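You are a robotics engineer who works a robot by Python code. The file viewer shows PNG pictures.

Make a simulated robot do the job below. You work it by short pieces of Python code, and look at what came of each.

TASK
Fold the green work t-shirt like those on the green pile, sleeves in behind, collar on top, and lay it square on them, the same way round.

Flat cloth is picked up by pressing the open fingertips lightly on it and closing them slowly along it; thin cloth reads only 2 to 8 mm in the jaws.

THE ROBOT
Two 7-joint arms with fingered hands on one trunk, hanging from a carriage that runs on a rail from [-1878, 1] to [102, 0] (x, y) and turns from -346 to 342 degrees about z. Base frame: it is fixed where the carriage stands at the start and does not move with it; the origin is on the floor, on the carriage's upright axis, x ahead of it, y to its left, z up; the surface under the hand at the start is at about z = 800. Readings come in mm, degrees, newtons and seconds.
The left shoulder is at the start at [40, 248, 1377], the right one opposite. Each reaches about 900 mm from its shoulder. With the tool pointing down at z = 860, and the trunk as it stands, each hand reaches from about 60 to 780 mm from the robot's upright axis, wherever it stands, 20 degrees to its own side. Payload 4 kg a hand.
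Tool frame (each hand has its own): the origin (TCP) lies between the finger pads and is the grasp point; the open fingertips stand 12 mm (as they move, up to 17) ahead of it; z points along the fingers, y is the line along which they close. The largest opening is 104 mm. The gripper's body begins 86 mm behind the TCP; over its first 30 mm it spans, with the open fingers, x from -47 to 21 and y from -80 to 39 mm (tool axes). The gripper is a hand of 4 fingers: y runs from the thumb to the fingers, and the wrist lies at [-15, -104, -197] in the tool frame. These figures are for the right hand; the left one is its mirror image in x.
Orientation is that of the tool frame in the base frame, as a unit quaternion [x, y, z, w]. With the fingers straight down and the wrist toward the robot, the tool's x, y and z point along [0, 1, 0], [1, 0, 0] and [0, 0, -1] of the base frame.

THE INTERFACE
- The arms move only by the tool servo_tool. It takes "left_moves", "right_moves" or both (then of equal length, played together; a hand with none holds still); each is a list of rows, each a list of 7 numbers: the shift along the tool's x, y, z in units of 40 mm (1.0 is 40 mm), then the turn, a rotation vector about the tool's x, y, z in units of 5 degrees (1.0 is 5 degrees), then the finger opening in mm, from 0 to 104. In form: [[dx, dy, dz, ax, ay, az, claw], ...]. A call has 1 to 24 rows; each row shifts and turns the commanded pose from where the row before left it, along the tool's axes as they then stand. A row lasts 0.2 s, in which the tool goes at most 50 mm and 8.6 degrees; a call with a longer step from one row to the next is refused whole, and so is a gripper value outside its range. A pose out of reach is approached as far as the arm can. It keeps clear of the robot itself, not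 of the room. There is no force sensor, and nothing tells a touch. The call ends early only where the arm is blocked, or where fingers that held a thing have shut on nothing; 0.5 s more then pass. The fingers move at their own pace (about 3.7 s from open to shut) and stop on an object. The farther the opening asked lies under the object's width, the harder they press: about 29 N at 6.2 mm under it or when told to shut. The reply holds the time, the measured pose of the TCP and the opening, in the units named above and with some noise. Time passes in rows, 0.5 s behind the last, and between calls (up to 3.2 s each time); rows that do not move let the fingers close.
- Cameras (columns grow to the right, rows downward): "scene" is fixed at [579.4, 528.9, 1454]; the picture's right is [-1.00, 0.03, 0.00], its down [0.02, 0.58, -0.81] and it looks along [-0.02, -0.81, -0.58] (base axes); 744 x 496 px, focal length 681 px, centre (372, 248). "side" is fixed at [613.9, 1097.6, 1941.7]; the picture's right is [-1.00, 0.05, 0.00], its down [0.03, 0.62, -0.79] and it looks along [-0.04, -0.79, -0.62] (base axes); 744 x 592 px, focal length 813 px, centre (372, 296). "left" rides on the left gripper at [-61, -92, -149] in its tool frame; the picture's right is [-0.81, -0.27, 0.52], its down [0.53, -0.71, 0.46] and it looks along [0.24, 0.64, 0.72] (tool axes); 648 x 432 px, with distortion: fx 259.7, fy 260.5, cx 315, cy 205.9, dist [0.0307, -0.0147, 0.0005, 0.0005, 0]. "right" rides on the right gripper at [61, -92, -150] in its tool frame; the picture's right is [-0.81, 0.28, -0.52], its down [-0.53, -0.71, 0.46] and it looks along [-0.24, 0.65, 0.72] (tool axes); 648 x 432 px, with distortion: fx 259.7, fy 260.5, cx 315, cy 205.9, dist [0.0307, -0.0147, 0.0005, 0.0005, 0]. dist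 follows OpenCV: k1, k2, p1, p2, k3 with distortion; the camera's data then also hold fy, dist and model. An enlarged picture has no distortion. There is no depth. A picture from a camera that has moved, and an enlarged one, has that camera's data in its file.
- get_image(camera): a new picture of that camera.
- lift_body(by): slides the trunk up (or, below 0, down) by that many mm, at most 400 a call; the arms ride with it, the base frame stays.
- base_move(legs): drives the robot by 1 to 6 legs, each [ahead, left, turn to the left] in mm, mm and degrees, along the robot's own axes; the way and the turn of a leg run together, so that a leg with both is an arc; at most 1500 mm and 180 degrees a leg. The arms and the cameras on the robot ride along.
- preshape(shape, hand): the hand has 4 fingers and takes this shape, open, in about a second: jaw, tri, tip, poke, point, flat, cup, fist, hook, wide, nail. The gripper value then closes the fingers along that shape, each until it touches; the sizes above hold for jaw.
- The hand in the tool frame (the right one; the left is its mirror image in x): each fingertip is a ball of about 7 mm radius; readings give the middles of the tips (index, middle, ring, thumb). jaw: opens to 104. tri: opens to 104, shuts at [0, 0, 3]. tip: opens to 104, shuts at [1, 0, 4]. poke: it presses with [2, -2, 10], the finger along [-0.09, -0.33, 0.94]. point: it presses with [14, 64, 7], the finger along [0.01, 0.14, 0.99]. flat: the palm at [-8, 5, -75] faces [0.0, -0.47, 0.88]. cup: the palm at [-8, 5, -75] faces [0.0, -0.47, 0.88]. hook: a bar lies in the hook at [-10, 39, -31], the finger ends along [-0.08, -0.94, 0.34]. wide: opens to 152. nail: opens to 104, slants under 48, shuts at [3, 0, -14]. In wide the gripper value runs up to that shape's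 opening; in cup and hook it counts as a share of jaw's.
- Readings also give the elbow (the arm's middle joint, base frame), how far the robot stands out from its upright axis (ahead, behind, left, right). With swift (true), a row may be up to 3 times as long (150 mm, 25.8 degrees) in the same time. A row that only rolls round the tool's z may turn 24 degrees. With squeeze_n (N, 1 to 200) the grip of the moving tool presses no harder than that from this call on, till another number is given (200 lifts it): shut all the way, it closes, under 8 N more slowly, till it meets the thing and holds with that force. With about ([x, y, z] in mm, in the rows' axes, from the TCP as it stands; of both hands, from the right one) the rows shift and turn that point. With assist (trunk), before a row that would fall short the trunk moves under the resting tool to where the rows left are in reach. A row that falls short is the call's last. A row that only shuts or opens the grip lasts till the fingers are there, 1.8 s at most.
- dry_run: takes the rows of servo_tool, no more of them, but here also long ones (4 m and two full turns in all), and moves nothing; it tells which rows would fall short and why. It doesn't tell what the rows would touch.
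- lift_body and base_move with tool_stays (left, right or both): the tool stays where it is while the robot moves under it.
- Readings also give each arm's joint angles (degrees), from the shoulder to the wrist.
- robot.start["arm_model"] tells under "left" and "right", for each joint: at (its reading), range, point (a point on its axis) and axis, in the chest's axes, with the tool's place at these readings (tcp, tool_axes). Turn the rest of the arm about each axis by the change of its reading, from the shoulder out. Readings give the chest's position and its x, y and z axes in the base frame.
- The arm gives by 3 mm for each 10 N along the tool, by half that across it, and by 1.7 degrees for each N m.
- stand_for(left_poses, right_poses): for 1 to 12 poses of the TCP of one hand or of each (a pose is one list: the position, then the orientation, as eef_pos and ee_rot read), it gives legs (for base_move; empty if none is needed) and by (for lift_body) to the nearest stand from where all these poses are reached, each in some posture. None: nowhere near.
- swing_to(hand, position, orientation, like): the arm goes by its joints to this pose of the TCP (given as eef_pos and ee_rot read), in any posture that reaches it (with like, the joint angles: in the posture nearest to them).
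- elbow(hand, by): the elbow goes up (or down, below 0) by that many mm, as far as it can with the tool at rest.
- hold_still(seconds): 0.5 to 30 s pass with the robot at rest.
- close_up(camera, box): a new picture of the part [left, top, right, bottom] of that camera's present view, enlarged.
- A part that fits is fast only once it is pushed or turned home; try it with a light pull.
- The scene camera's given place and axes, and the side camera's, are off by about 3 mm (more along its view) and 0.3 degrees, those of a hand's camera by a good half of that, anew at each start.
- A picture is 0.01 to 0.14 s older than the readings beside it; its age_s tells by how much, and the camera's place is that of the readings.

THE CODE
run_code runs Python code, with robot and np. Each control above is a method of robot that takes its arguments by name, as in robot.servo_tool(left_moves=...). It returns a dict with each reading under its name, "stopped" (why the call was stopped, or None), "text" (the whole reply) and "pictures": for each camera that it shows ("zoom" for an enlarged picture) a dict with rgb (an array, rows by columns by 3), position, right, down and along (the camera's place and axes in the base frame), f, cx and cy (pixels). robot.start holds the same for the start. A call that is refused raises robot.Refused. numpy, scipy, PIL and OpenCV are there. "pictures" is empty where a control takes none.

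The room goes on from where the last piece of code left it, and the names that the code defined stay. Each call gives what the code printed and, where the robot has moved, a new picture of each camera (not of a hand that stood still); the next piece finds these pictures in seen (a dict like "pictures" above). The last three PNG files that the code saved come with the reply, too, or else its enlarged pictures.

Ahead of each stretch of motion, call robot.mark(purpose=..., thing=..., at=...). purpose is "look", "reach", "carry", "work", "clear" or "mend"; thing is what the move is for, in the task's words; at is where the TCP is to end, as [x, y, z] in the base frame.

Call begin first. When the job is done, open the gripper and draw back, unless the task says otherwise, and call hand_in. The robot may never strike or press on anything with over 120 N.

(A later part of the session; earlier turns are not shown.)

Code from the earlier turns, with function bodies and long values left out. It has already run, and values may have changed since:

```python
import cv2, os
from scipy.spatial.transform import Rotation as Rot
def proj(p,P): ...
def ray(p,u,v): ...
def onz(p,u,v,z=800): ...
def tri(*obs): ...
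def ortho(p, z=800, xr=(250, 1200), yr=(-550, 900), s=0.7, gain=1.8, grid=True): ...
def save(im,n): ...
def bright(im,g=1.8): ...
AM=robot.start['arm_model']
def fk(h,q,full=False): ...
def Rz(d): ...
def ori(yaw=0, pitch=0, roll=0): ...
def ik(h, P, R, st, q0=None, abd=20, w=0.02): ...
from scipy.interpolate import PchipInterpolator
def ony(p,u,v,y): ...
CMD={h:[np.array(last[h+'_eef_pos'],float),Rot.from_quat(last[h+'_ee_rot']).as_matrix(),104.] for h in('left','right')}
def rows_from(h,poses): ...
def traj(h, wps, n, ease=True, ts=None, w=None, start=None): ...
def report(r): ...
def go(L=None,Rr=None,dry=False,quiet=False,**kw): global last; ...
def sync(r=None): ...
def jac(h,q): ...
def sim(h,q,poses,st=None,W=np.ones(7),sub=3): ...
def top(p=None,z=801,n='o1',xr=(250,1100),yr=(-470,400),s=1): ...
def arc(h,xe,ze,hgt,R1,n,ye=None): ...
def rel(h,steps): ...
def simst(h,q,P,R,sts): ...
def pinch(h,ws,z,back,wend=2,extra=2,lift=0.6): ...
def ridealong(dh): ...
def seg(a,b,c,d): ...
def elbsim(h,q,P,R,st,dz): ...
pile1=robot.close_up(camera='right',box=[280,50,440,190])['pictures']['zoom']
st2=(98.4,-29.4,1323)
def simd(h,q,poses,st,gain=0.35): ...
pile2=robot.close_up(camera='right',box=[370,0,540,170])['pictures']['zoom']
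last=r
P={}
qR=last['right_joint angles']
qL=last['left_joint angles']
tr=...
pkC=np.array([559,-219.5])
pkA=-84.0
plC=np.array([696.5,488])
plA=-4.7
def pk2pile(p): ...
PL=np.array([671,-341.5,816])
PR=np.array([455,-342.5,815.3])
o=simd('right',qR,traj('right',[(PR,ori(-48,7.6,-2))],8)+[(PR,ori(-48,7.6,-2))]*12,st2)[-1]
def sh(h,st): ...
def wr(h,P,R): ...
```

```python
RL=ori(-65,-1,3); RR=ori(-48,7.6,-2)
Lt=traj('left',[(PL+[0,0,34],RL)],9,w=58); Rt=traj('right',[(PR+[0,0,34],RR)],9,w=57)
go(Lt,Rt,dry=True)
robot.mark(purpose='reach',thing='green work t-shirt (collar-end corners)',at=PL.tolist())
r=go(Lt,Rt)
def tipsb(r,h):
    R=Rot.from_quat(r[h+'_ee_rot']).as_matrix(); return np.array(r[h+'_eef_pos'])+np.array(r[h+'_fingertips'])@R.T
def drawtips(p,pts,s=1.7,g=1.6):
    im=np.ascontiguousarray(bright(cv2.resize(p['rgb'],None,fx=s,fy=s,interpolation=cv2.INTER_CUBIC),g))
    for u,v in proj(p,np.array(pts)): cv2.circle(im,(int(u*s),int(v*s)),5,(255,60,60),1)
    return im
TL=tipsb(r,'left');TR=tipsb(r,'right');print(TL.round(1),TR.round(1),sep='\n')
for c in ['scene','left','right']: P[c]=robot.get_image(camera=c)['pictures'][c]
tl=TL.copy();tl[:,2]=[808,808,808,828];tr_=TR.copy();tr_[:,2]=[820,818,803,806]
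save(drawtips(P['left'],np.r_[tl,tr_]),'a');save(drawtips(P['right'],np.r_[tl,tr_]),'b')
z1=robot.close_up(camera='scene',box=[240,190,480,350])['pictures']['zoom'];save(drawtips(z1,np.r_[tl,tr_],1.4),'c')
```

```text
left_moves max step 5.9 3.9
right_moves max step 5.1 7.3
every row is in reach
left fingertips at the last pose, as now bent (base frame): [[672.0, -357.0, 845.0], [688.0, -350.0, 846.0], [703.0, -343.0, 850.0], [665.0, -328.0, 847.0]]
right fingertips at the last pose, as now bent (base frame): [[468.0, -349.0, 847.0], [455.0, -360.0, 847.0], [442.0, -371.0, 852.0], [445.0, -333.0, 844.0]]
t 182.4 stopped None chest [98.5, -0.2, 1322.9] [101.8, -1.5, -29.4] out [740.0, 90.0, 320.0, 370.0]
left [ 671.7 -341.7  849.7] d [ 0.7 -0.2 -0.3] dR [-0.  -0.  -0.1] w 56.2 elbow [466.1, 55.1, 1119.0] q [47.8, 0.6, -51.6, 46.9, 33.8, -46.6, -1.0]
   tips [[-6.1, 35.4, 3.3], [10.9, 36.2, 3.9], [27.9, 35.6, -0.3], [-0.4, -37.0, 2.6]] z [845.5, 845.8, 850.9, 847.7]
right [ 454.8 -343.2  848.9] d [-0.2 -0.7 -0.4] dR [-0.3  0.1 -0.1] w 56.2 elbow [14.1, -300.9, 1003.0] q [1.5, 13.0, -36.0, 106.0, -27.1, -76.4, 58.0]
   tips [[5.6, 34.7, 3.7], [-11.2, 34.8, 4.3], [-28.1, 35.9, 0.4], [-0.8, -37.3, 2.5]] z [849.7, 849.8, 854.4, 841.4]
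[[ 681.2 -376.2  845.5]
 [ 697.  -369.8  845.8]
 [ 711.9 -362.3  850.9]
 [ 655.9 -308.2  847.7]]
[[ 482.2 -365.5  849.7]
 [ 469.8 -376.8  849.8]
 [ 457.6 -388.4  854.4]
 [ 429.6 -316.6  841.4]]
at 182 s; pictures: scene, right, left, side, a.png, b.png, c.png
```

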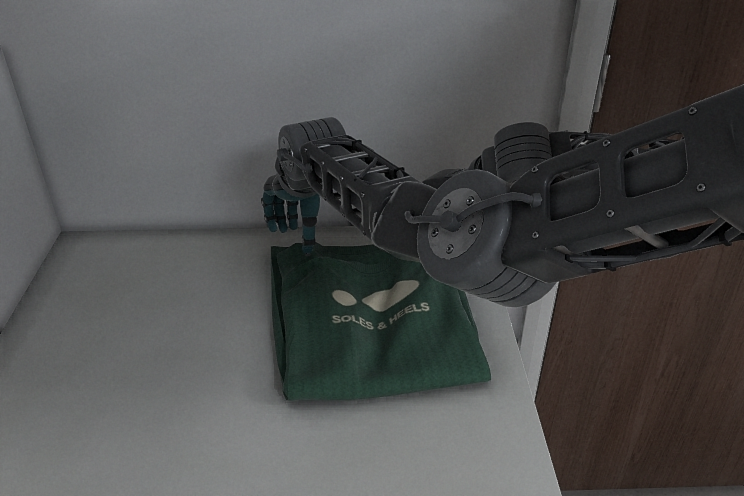

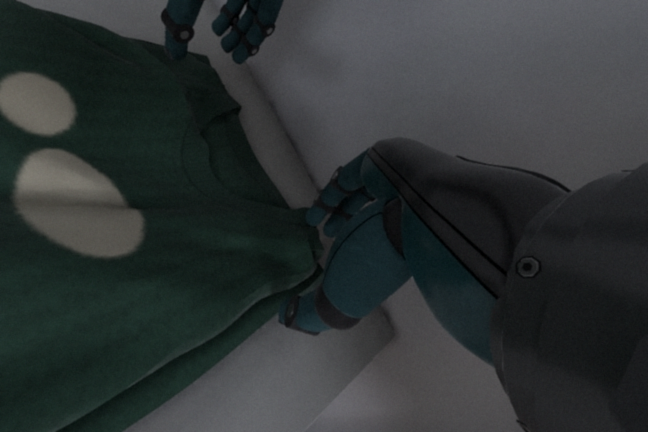

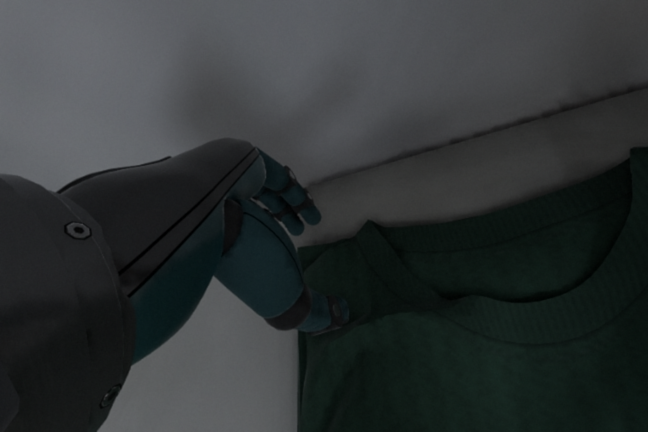

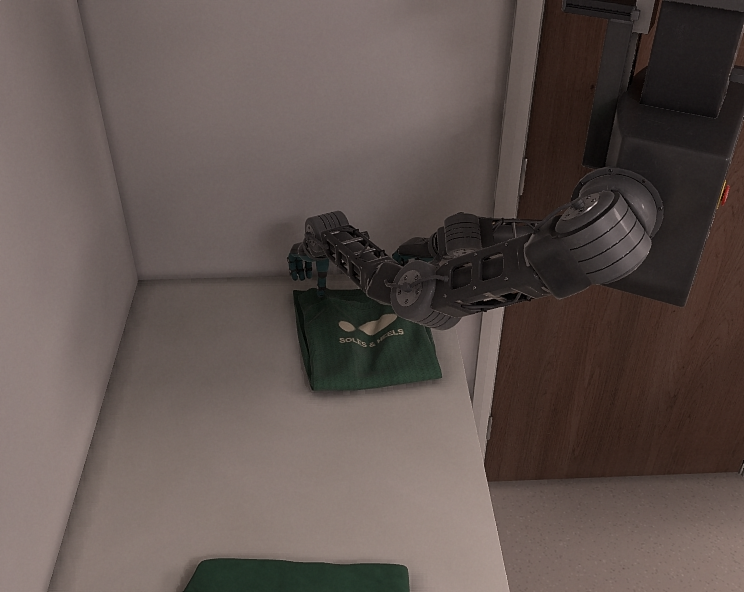

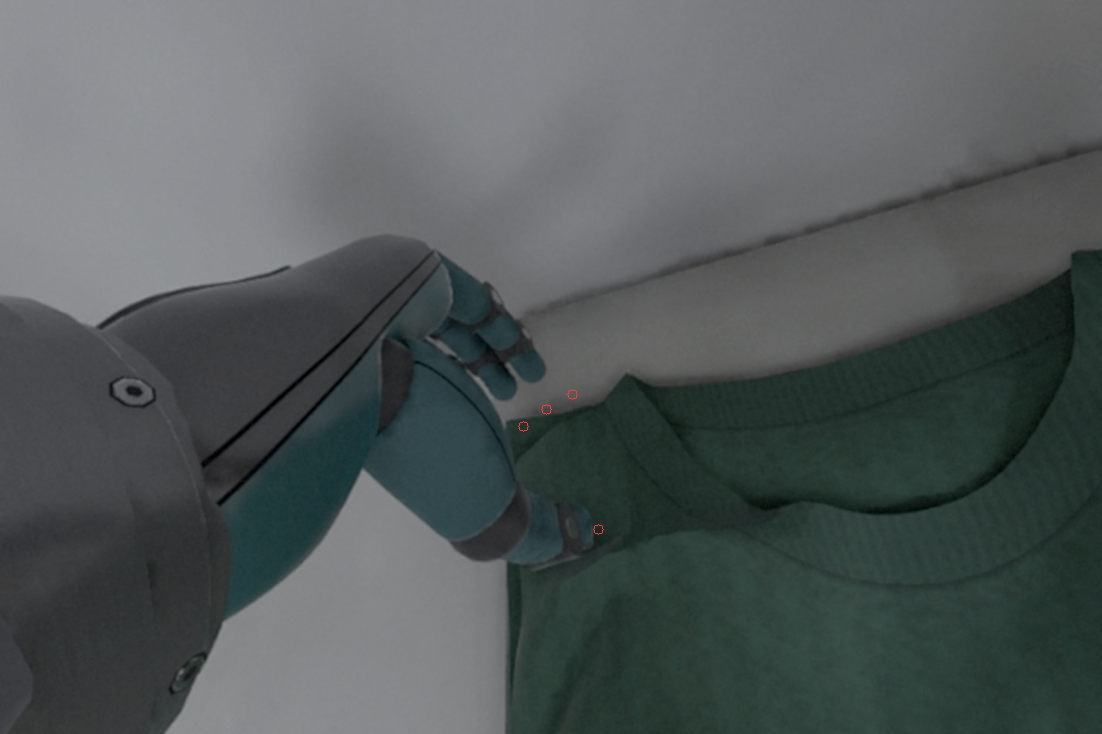

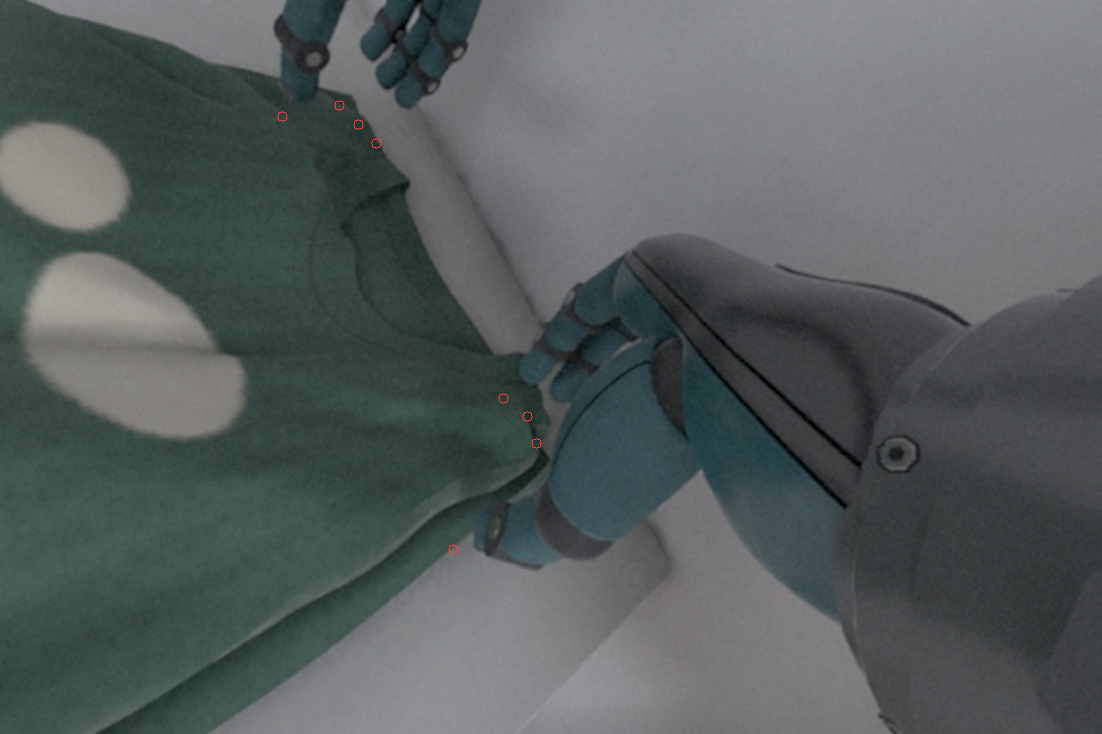

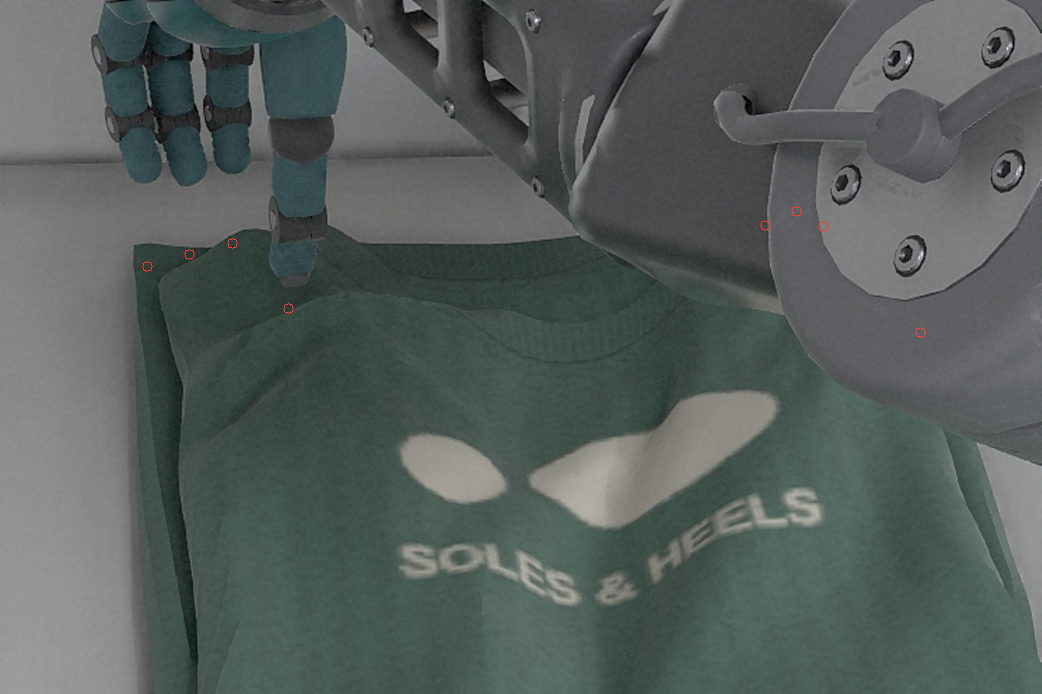

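```python
PL=np.array([672,-334.,816]); PR=np.array([459,-341.,815.5])
Lt=traj('left',[(PL+[0,0,14],RL),(PL,RL)],5); Rt=traj('right',[(PR+[0,0,14],RR),(PR,RR)],5)
robot.mark(purpose='reach',thing='green work t-shirt (collar-end corners)',at=PL.tolist())
r=go(Lt,Rt)
for c in ['left','right']: P[c]=robot.get_image(camera=c)['pictures'][c]
za=robot.close_up(camera='left',box=[230,150,440,360])['pictures']['zoom'];zb=robot.close_up(camera='right',box=[200,160,410,370])['pictures']['zoom']
z1=robot.close_up(camera='scene',box=[250,200,370,280])['pictures']['zoom']
save(bright(za['rgb'],1.8),'a');save(bright(zb['rgb'],1.8),'b');save(bright(z1['rgb'],1.8),'c')
```

```text
t 183.8 stopped None chest [98.6, -0.3, 1323.0] [101.8, -1.5, -29.4] out [740.0, 90.0, 320.0, 370.0]
left [ 672.6 -334.8  816.9] d [ 0.6 -0.8  0.9] dR [-0.  -0.  -0.2] w 56.5 elbow [458.2, 49.1, 1116.1] q [47.0, -1.0, -51.5, 40.8, 34.8, -41.5, -4.2]
   tips [[-6.1, 35.4, 3.3], [10.9, 36.2, 3.9], [27.9, 35.6, -0.3], [-0.1, -38.4, 2.4]] z [812.7, 813.0, 818.1, 815.2]
right [ 459.2 -341.3  816.8] d [ 0.2 -0.3  1.3] dR [-0.2  0.1  0. ] w 56.5 elbow [17.0, -296.0, 1003.0] q [1.5, 12.0, -36.5, 100.4, -28.6, -72.0, 60.6]
   tips [[6.1, 36.1, 3.3], [-11.2, 34.8, 4.3], [-28.1, 35.9, 0.4], [-0.8, -36.2, 3.0]] z [818.1, 817.6, 822.2, 809.1]
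at 184 s; pictures: scene, right, left, side, a.png, b.png, c.png
```

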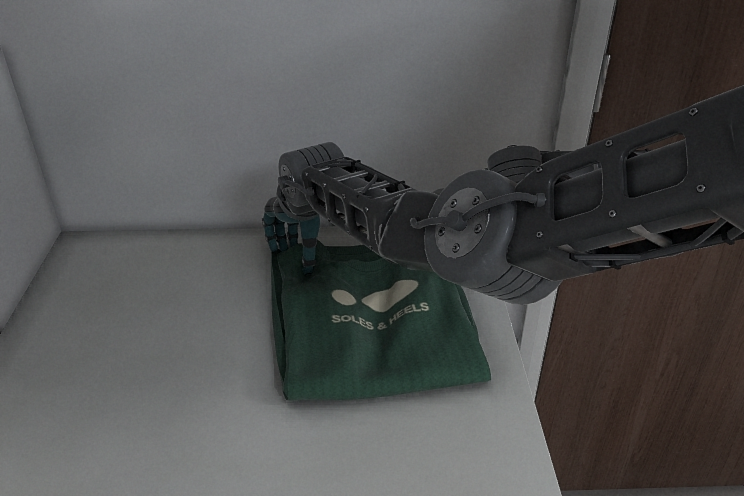

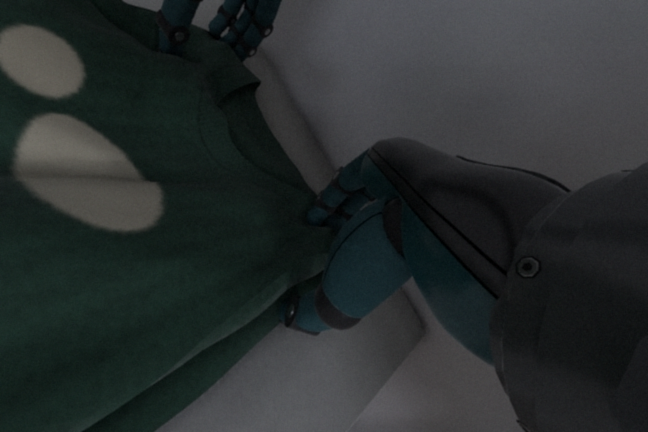

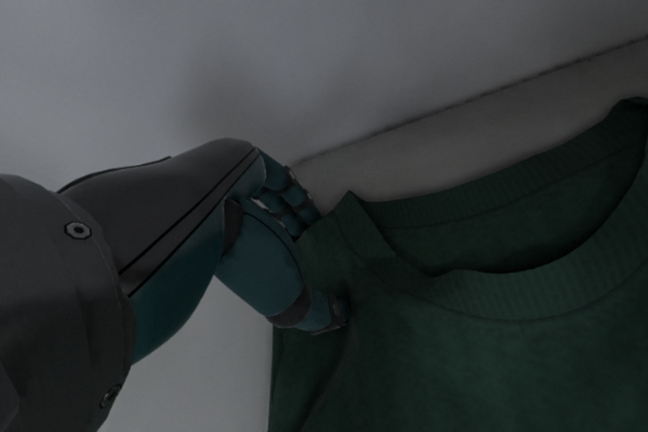

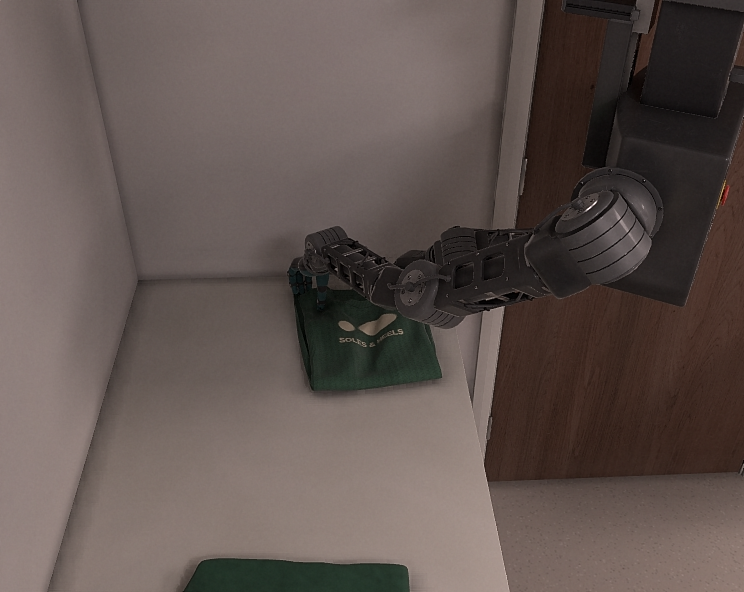

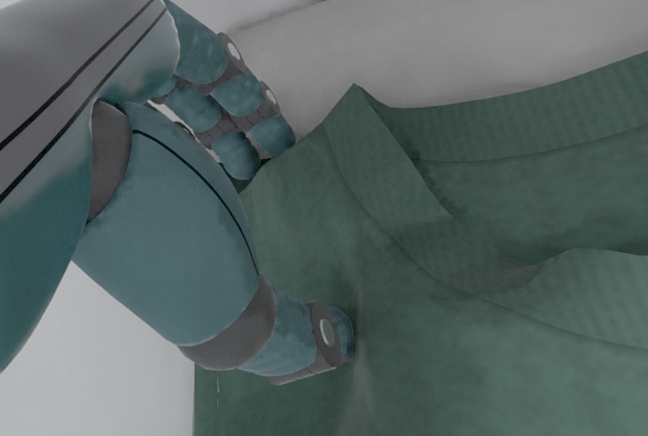

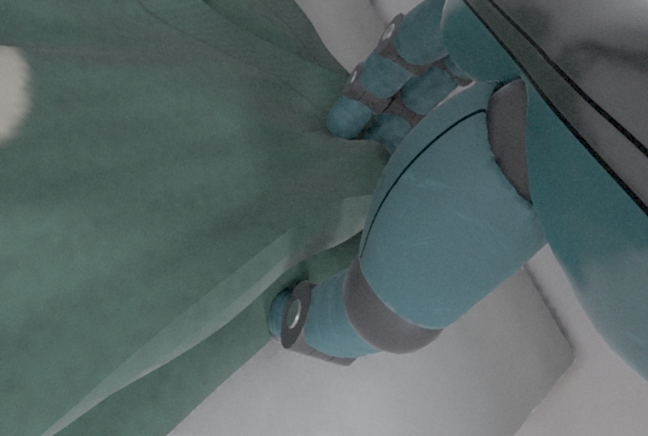

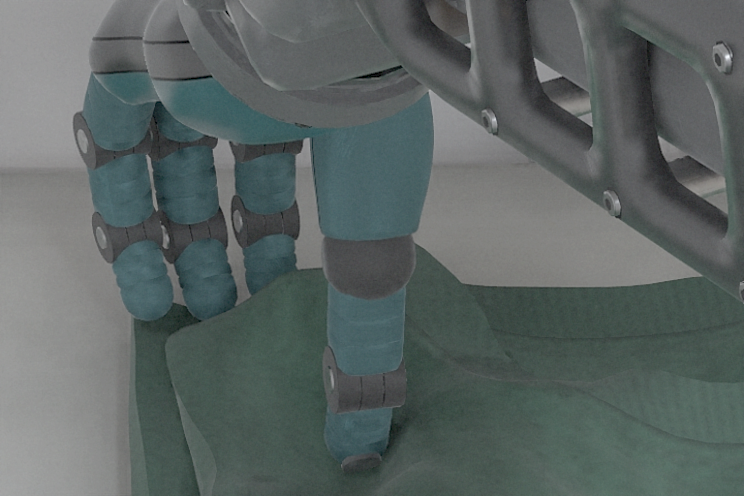

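```python
def lerp_rows(P,za,zb,yaw,pa,pb,roll,ws):
    n=len(ws); return [(np.array([P[0],P[1],za+(zb-za)*i/(n-1)]),ori(yaw,pa+(pb-pa)*i/(n-1),roll),ws[i]) for i in range(n)]
ws=[52,47,42,37,32,27,22,17,12,8,8]
Lt=[(np.array([672,-334,813.5]),ori(-65,-4,2),58)]*2+lerp_rows(PL,813.5,813,-65,-4,-4.5,2,ws)
Rt=[(np.array([459,-341,814.5]),ori(-48,8.5,-2),57)]*2+lerp_rows(PR,814.5,813,-48,8.5,12,-2,ws)
robot.mark(purpose='reach',thing='green work t-shirt (pinch all layers at the collar-end corners)',at=[672,-334,813])
r=go(Lt,Rt,squeeze_n=14)
def zz():
    za=robot.close_up(camera='left',box=[230,150,440,360])['pictures']['zoom'];zb=robot.close_up(camera='right',box=[200,160,410,370])['pictures']['zoom']
    save(bright(za['rgb'],1.8),'a');save(bright(zb['rgb'],1.8),'b')
zz();z1=robot.close_up(camera='scene',box=[250,200,370,280])['pictures']['zoom'];save(bright(z1['rgb'],1.8),'c')
```

```text
t 187.6 stopped None chest [98.9, -0.4, 1322.2] [101.8, -1.5, -29.4] out [730.0, 90.0, 310.0, 370.0]
left [ 673.2 -335.3  815.7] d [ 1.2 -1.3  2.7] dR [-0.3  0.1 -0.2] w 17.2 elbow [473.0, 33.0, 1143.9] q [54.4, -1.3, -66.9, 33.8, 50.7, -39.9, -2.5]
   tips [[-5.9, 13.5, 2.7], [10.6, 14.2, 3.7], [27.8, 12.2, 0.5], [-1.2, -8.4, 0.8]] z [811.8, 811.3, 815.1, 815.5]
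right [ 459.7 -341.4  814.7] d [ 0.7 -0.4  1.7] dR [-0.1 -0.  -0.2] w 18.0 elbow [8.9, -293.0, 1001.2] q [0.2, 12.3, -37.8, 100.0, -34.5, -69.4, 64.8]
   tips [[5.0, 16.2, 2.5], [-11.2, 16.0, 3.4], [-27.5, 14.1, 1.1], [1.9, -2.7, 0.3]] z [815.5, 815.1, 817.6, 813.8]
at 190 s; pictures: scene, right, left, side, a.png, b.png, c.png
```

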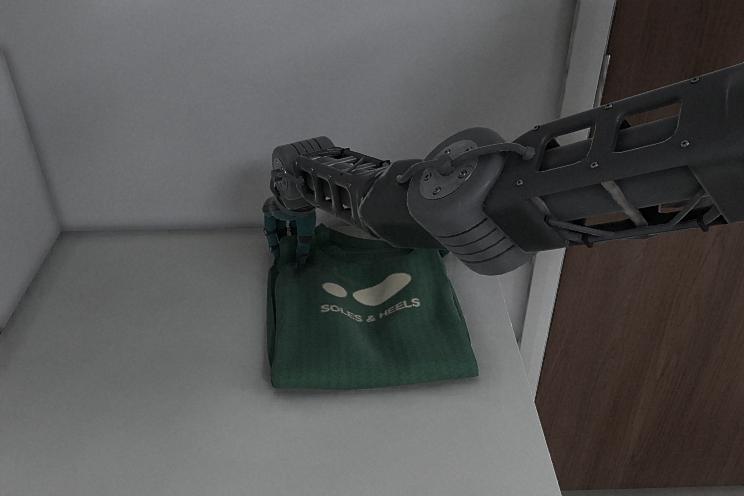

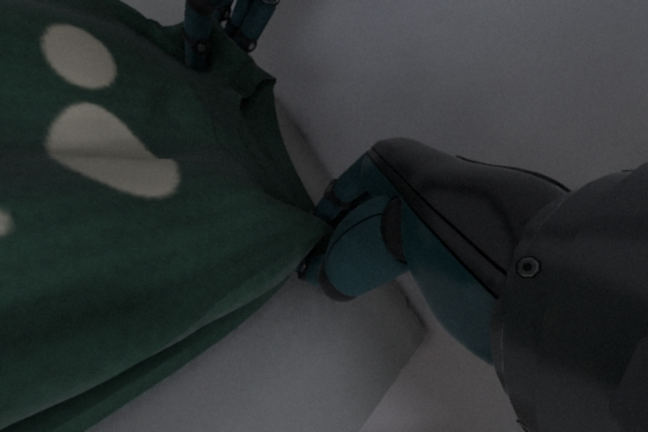

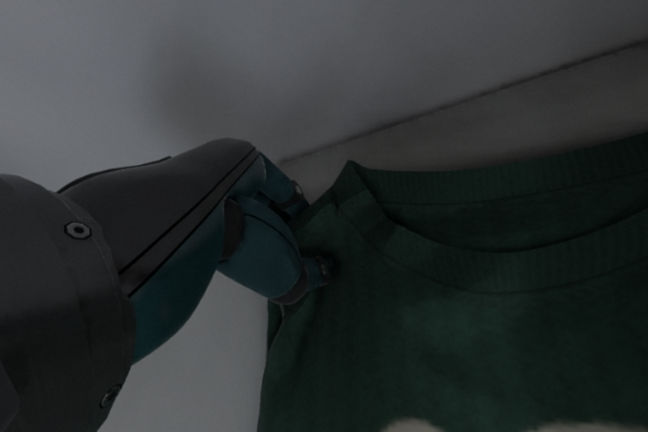

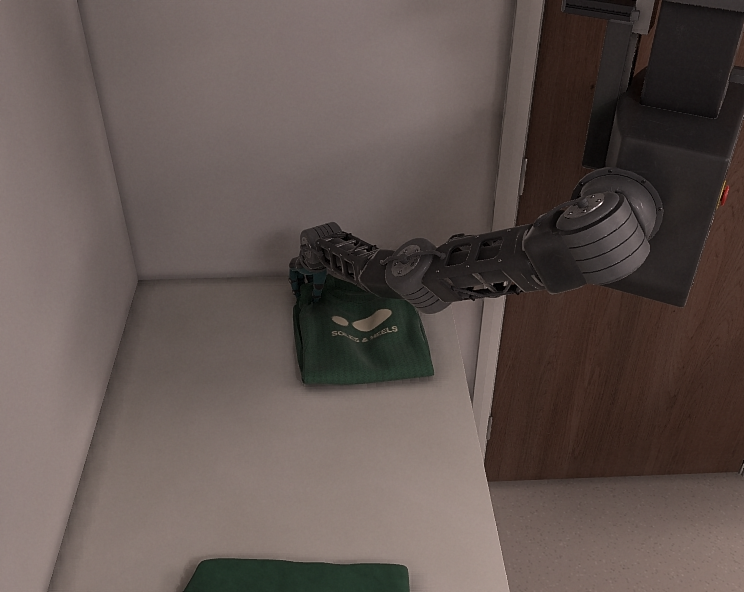

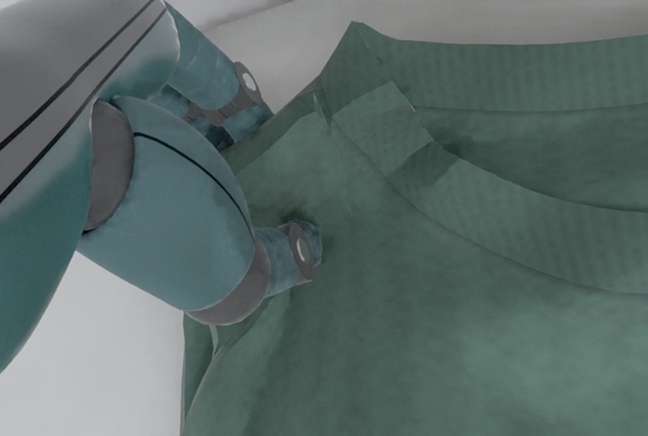

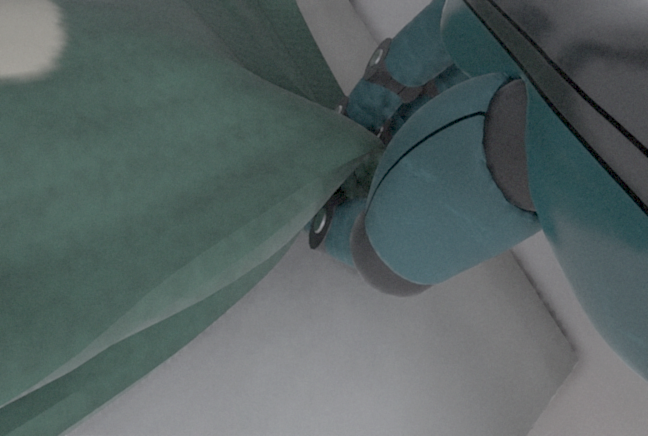

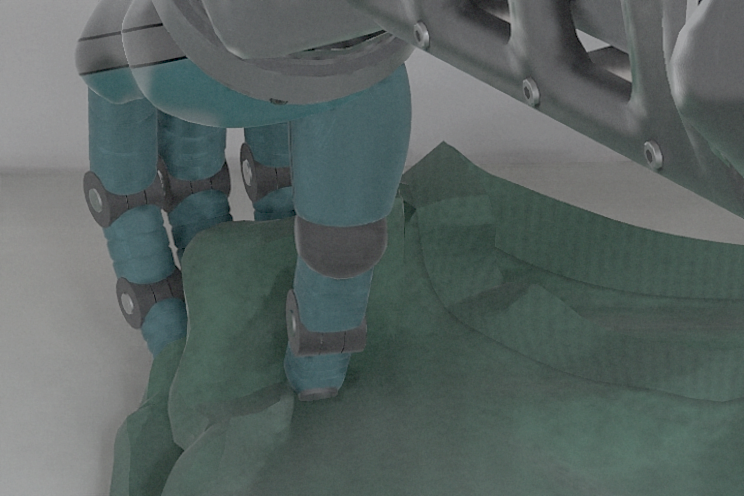

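```python
PL0,RL0,_=CMD['left'];PR0,RR0,_=CMD['right']
dz=[3,4,10,20,33,48,62,72]; dy=[0,0,0,1,3,7,12,16]
Lt=[(PL0+[0,b,a],RL0,4) for a,b in zip(dz,dy)]; Rt=[(PR0+[0,b,a],RR0,4) for a,b in zip(dz,dy)]
robot.mark(purpose='carry',thing='green work t-shirt',at=Lt[-1][0].tolist())
r=go(Lt,Rt,squeeze_n=12)
zz();z1=robot.close_up(camera='scene',box=[230,140,500,400])['pictures']['zoom'];save(bright(z1['rgb'],1.8),'c')
```

```text
t 192.9 stopped None chest [98.5, -0.4, 1322.7] [101.8, -1.5, -29.4] out [720.0, 90.0, 360.0, 360.0]
left [ 672.6 -318.2  885.4] d [ 0.6 -0.2  0.4] dR [ 0.1 -0.  -0.1] w 11.8 elbow [509.9, 86.0, 1152.1] q [56.4, 10.1, -68.7, 56.5, 48.2, -51.0, 8.5]
   tips [[-6.6, 11.7, 3.2], [10.6, 11.6, 2.9], [28.4, 9.9, 1.0], [-1.8, -8.2, 2.1]] z [881.0, 882.0, 884.6, 883.9]
right [ 458.6 -325.5  886.2] d [-0.4 -0.5  1.2] dR [-0.1  0.1 -0.2] w 12.9 elbow [15.0, -289.9, 1000.9] q [0.9, 11.3, -38.2, 110.7, -33.0, -79.6, 58.0]
   tips [[5.1, 14.9, 4.2], [-10.7, 14.7, 3.6], [-27.3, 9.3, 0.2], [1.8, -4.6, 0.6]] z [885.0, 886.1, 888.9, 884.6]
at 194 s; pictures: scene, right, left, side, a.png, b.png, c.png
```

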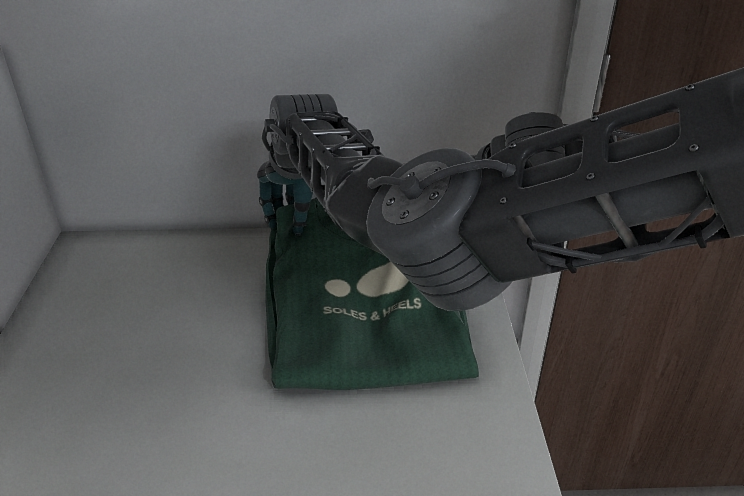

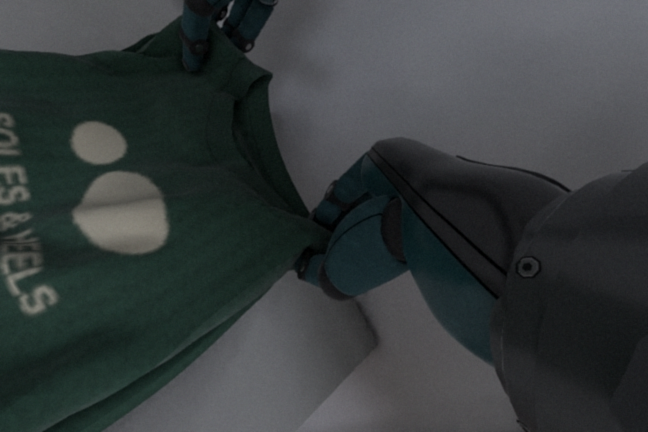

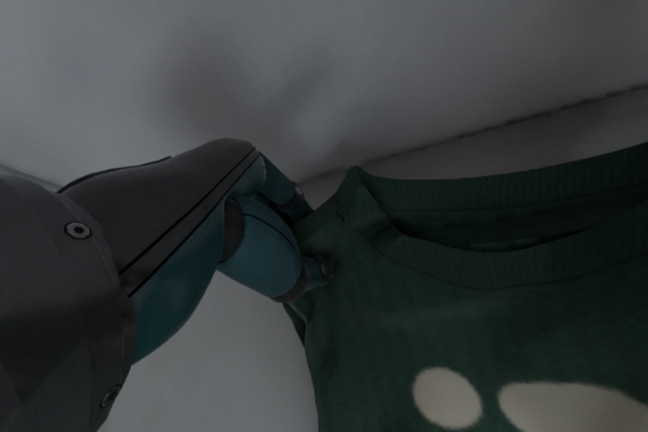

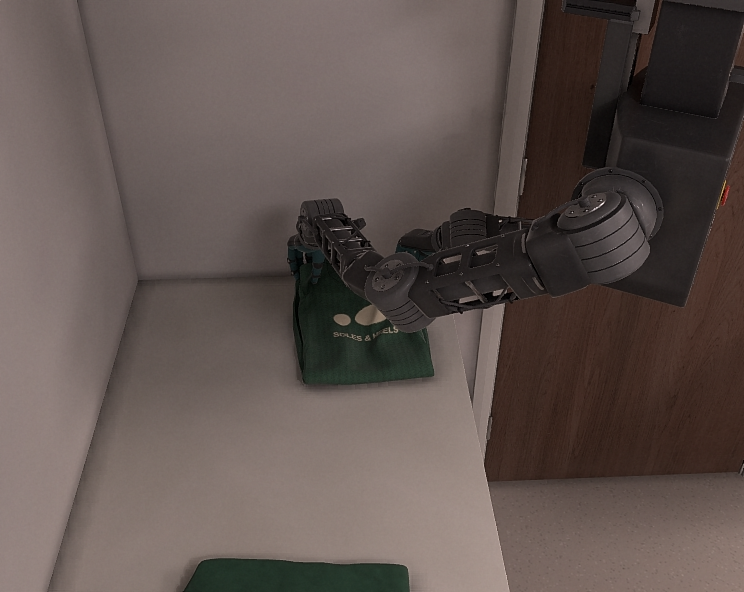

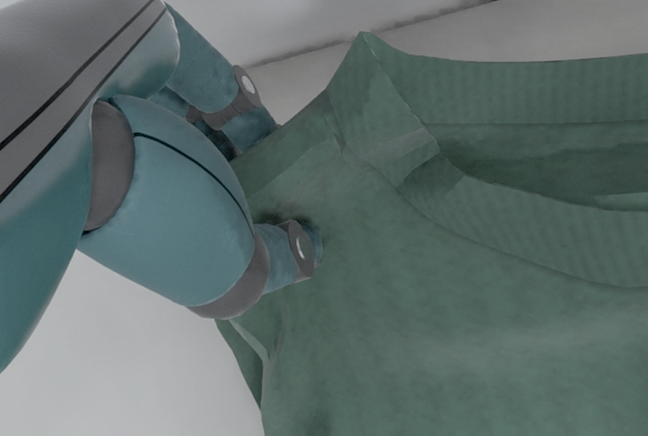

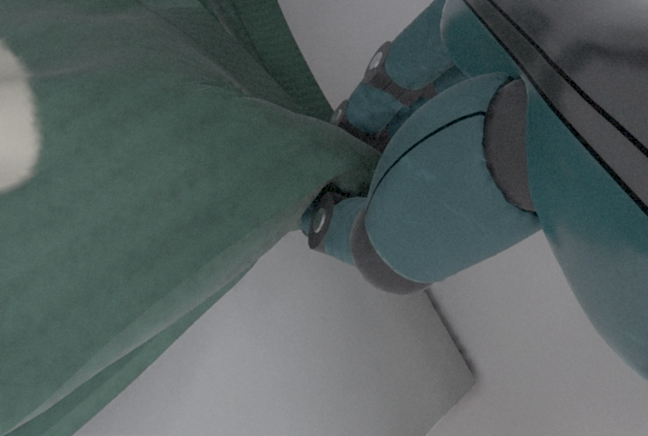

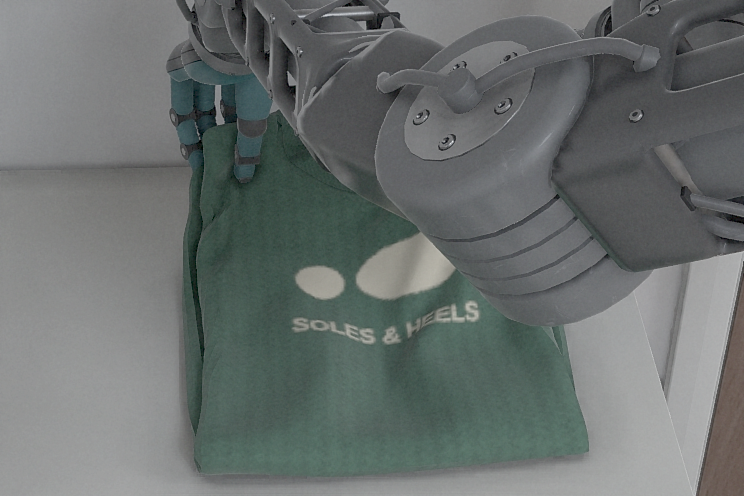

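```python
S=robot.get_image(camera='scene')['pictures']['scene']
fL=onz(S,272,388,808);fR=onz(S,479,377,808);print('fold',fL.round(0),fR.round(0),np.degrees(np.arctan2(*(fL-fR)[[1,0]])))
gL=np.array([673.,-335]);gR=np.array([459.5,-341.5])
vv=(fL-fR)[:2];vv/=np.linalg.norm(vv);uu=np.array([vv[1],-vv[0]]);fc=(fL+fR)[:2]/2
print('L',(gL-fc)@uu,(gL-fc)@vv,'R',(gR-fc)@uu,(gR-fc)@vv,'az',np.degrees(np.arctan2(uu[1],uu[0])))
az0=np.degrees(np.arctan2(uu[1],uu[0]))
M0=(CMD['left'][0]+CMD['right'][0])/2
GL={h:(Rz(-az0)@(CMD[h][0]-M0),Rz(-az0)@CMD[h][1]) for h in CMD}
print({h:GL[h][0].round(1) for h in GL})
def gp(h,M,az,th,dy=0):
    T=Rot.from_euler('y',-th,degrees=True).as_matrix()
    return np.array(M,float)+Rz(az)@GL[h][0], Rz(az)@T@Rz(dy)@GL[h][1]
def gtraj(keys,n,ts=None,w=4,ease=True):
    K=np.array(keys,float)
    if ts is None:
        d=np.linalg.norm(np.diff(K[:,:3],axis=0),axis=1)+2*np.abs(np.diff(K[:,3]))+np.abs(np.diff(K[:,4]));ts=np.r_[0,np.cumsum(d)]/d.sum()
    s=np.arange(1,n+1)/n
    if ease:s=0.4*s+0.6*(0.5-0.5*np.cos(np.pi*s))
    V=PchipInterpolator(ts,K)(np.clip(s,0,1))
    return [[gp(h,v[:3],v[3],v[4],*( [v[5+i]] if len(v)>5 else []))+(w,) for v in V] for i,h in enumerate(('left','right'))]
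def show(h,o,step=3):
    for i in list(range(0,len(o),step))+[len(o)-1]: print('  ',h[0],i,o[i][0],'el',o[i][1],'wr',o[i][2],o[i][3])
qL=last['left_joint angles'];qR=last['right_joint angles']
A=gtraj([[*M0,az0,0],[575,-240,1000,az0+6,6],[600,-110,1095,az0+20,16],[650,20,1135,az0+35,28]],16)
oL=simd('left',qL,A[0],st2);oR=simd('right',qR,A[1],st2);show('left',oL);show('right',oR)
go(*A,dry=True)
```

```text
fold [689. -69. 808.] [424. -80. 808.] 2.441592117273415
L 265.2065041699956 105.27952919798427 R 262.6053057208146 -108.30355479189535 az -87.55840788272658
{'left': array([  1. , 106.6,   0. ]), 'right': array([  -1. , -106.6,    0. ])}
   l 0 [ 56.3  13.2 -68.6  61.7  47.8 -52.4  10.9] el [ 517.  102. 1153.] wr [ 642. -224. 1103.] 0.0
   l 3 [ 55.9  25.9 -65.3  81.4  47.5 -58.4  18.6] el [ 538.  171. 1163.] wr [ 640. -166. 1163.] 0.0
   l 6 [ 53.3  43.3 -58.5 102.2  49.  -61.5  27.5] el [ 541.  269. 1184.] wr [ 635.  -68. 1227.] 0.0
   l 9 [ 46.4  65.1 -49.3 118.8  51.4 -55.9  38.2] el [ 506.  382. 1229.] wr [ 621.   50. 1269.] 0.0
   l 12 [ 37.9  87.3 -44.5 125.7  51.2 -39.3  50.8] el [ 448.  459. 1308.] wr [ 613.  148. 1280.] 0.0
   l 15 [ 36.4 100.4 -48.7 126.9  42.6 -26.5  65.9] el [ 410.  481. 1364.] wr [ 610.  204. 1276.] 0.0
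   l 15 [ 36.4 100.4 -48.7 126.9  42.6 -26.5  65.9] el [ 410.  481. 1364.] wr [ 610.  204. 1276.] 0.0
   r 0 [  2.1  11.7 -40.  112.1 -32.9 -81.7  57.8] el [  19. -294. 1002.] wr [ 357. -216. 1069.] 0.0
   r 3 [  6.8   9.6 -46.2 118.3 -35.2 -91.7  52.9] el [  47. -293. 1004.] wr [ 356. -175. 1129.] 0.0
   r 6 [  13.7    3.1  -54.8  121.1  -40.  -100.3   44.8] el [  97. -275. 1011.] wr [ 354. -114. 1191.] 0.0
   r 9 [  21.3   -4.7  -63.4  117.9  -42.3 -102.6   37.9] el [ 151. -253. 1029.] wr [ 354.  -48. 1231.] 0.0
   r 12 [ 28.1 -10.8 -69.4 110.2 -41.4 -99.2  36.4] el [ 192. -236. 1052.] wr [ 368.    5. 1241.] 0.0
   r 15 [ 33.9 -13.8 -73.2 103.6 -38.8 -95.5  38.1] el [ 219. -232. 1072.] wr [ 382.   35. 1237.] 0.0
   r 15 [ 33.9 -13.8 -73.2 103.6 -38.8 -95.5  38.1] el [ 219. -232. 1072.] wr [ 382.   35. 1237.] 0.0
left_moves max step 42.8 4.2
right_moves max step 33.9 4.2
every row is in reach
left fingertips at the last pose, as now bent (base frame): [[744.0, 72.0, 1138.0], [753.0, 87.0, 1135.0], [759.0, 103.0, 1133.0], [730.0, 86.0, 1131.0]]
right fingertips at the last pose, as now bent (base frame): [[581.0, -43.0, 1139.0], [576.0, -57.0, 1144.0], [565.0, -70.0, 1150.0], [562.0, -43.0, 1131.0]]
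at 194 s; pictures: scene, side
```

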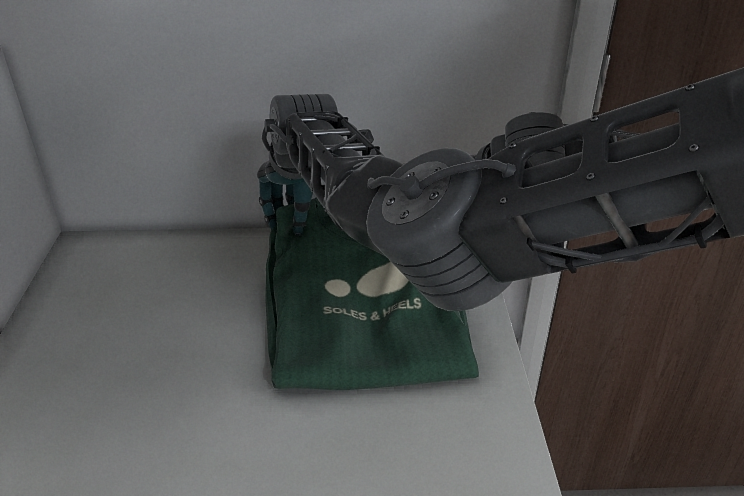

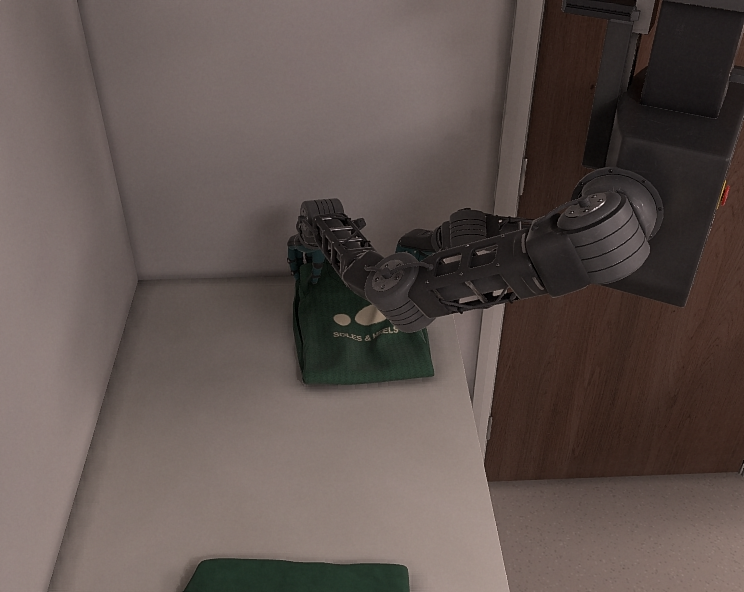

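```python
save(bright(cv2.resize(pile1['rgb'],None,fx=1.6,fy=1.6),1.5),'a');save(bright(cv2.resize(pile2['rgb'],None,fx=1.6,fy=1.6),1.5),'b')
print(pile1['position'],pile1['along'],pile2['position'],pile2['along'])
sp=robot.start['pictures'];save(np.hstack([bright(sp['left']['rgb'],1.5),bright(sp['right']['rgb'],1.5)]),'c');print(sp['left']['position'],sp['left']['along'],sp['right']['position'],sp['right']['along'])
A=gtraj([[*M0,az0,0],[590,-245,1000,az0+13,2],[630,-130,1095,az0+27,12],[680,0,1135,az0+37,28]],16)
oL=simd('left',qL,A[0],st2);oR=simd('right',qR,A[1],st2);show('left',oL);show('right',oR)
```

```text
[ 384.3  -73.6 1199.4] [ 0.5012  0.5558 -0.6632] [ 385.8 -207.3 1103.4] [ 0.4452  0.462  -0.7671]
[ 416.9  106.8 1184.3] [ 0.6457  0.2477 -0.7223] [ 313.9 -160.3 1258.5] [ 0.6442 -0.2481 -0.7236]
   l 0 [ 56.4  12.8 -68.7  61.1  47.2 -52.8  11.9] el [ 516.  100. 1154.] wr [ 642. -226. 1103.] 0.0
   l 3 [ 56.9  24.  -66.1  78.7  45.1 -61.6  22.7] el [ 538.  159. 1165.] wr [ 642. -178. 1163.] 0.0
   l 6 [ 56.4  38.9 -60.2  97.2  45.8 -68.9  33. ] el [ 548.  242. 1187.] wr [ 643.  -95. 1232.] 0.0
   l 9 [ 51.4  58.1 -51.5 112.9  48.  -65.5  41.8] el [ 525.  346. 1218.] wr [ 638.   17. 1278.] 0.0
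   l 12 [ 42.6  78.3 -45.1 120.5  49.2 -49.5  50.1] el [ 474.  433. 1273.] wr [ 635.  119. 1286.] 0.0
   l 15 [ 37.   92.3 -45.7 122.1  44.3 -32.8  61.4] el [ 434.  469. 1329.] wr [ 634.  182. 1276.] 0.0
   l 15 [ 37.   92.3 -45.7 122.1  44.3 -32.8  61.4] el [ 434.  469. 1329.] wr [ 634.  182. 1276.] 0.0
   r 0 [  2.2  12.2 -39.4 112.1 -31.4 -80.8  57. ] el [  19. -297. 1003.] wr [ 357. -222. 1069.] 0.0
   r 3 [  7.7  12.4 -42.7 118.5 -26.7 -87.1  50.2] el [  44. -311. 1008.] wr [ 359. -208. 1129.] 0.0
   r 6 [ 17.    8.4 -48.2 121.6 -23.4 -94.2  42.3] el [  99. -313. 1019.] wr [ 369. -172. 1197.] 0.0
   r 9 [ 28.6   2.1 -57.6 118.  -23.7 -97.4  38.8] el [ 167. -307. 1046.] wr [ 384. -109. 1241.] 0.0
   r 12 [ 38.1  -4.4 -67.2 109.4 -25.7 -95.8  40.6] el [ 218. -292. 1077.] wr [ 400.  -41. 1247.] 0.0
   r 15 [ 44.3  -9.1 -74.  101.7 -27.1 -93.7  44. ] el [ 248. -277. 1103.] wr [ 412.    5. 1237.] 0.0
   r 15 [ 44.3  -9.1 -74.  101.7 -27.1 -93.7  44. ] el [ 248. -277. 1103.] wr [ 412.    5. 1237.] 0.0
at 194 s; pictures: a.png, b.png, c.png
```

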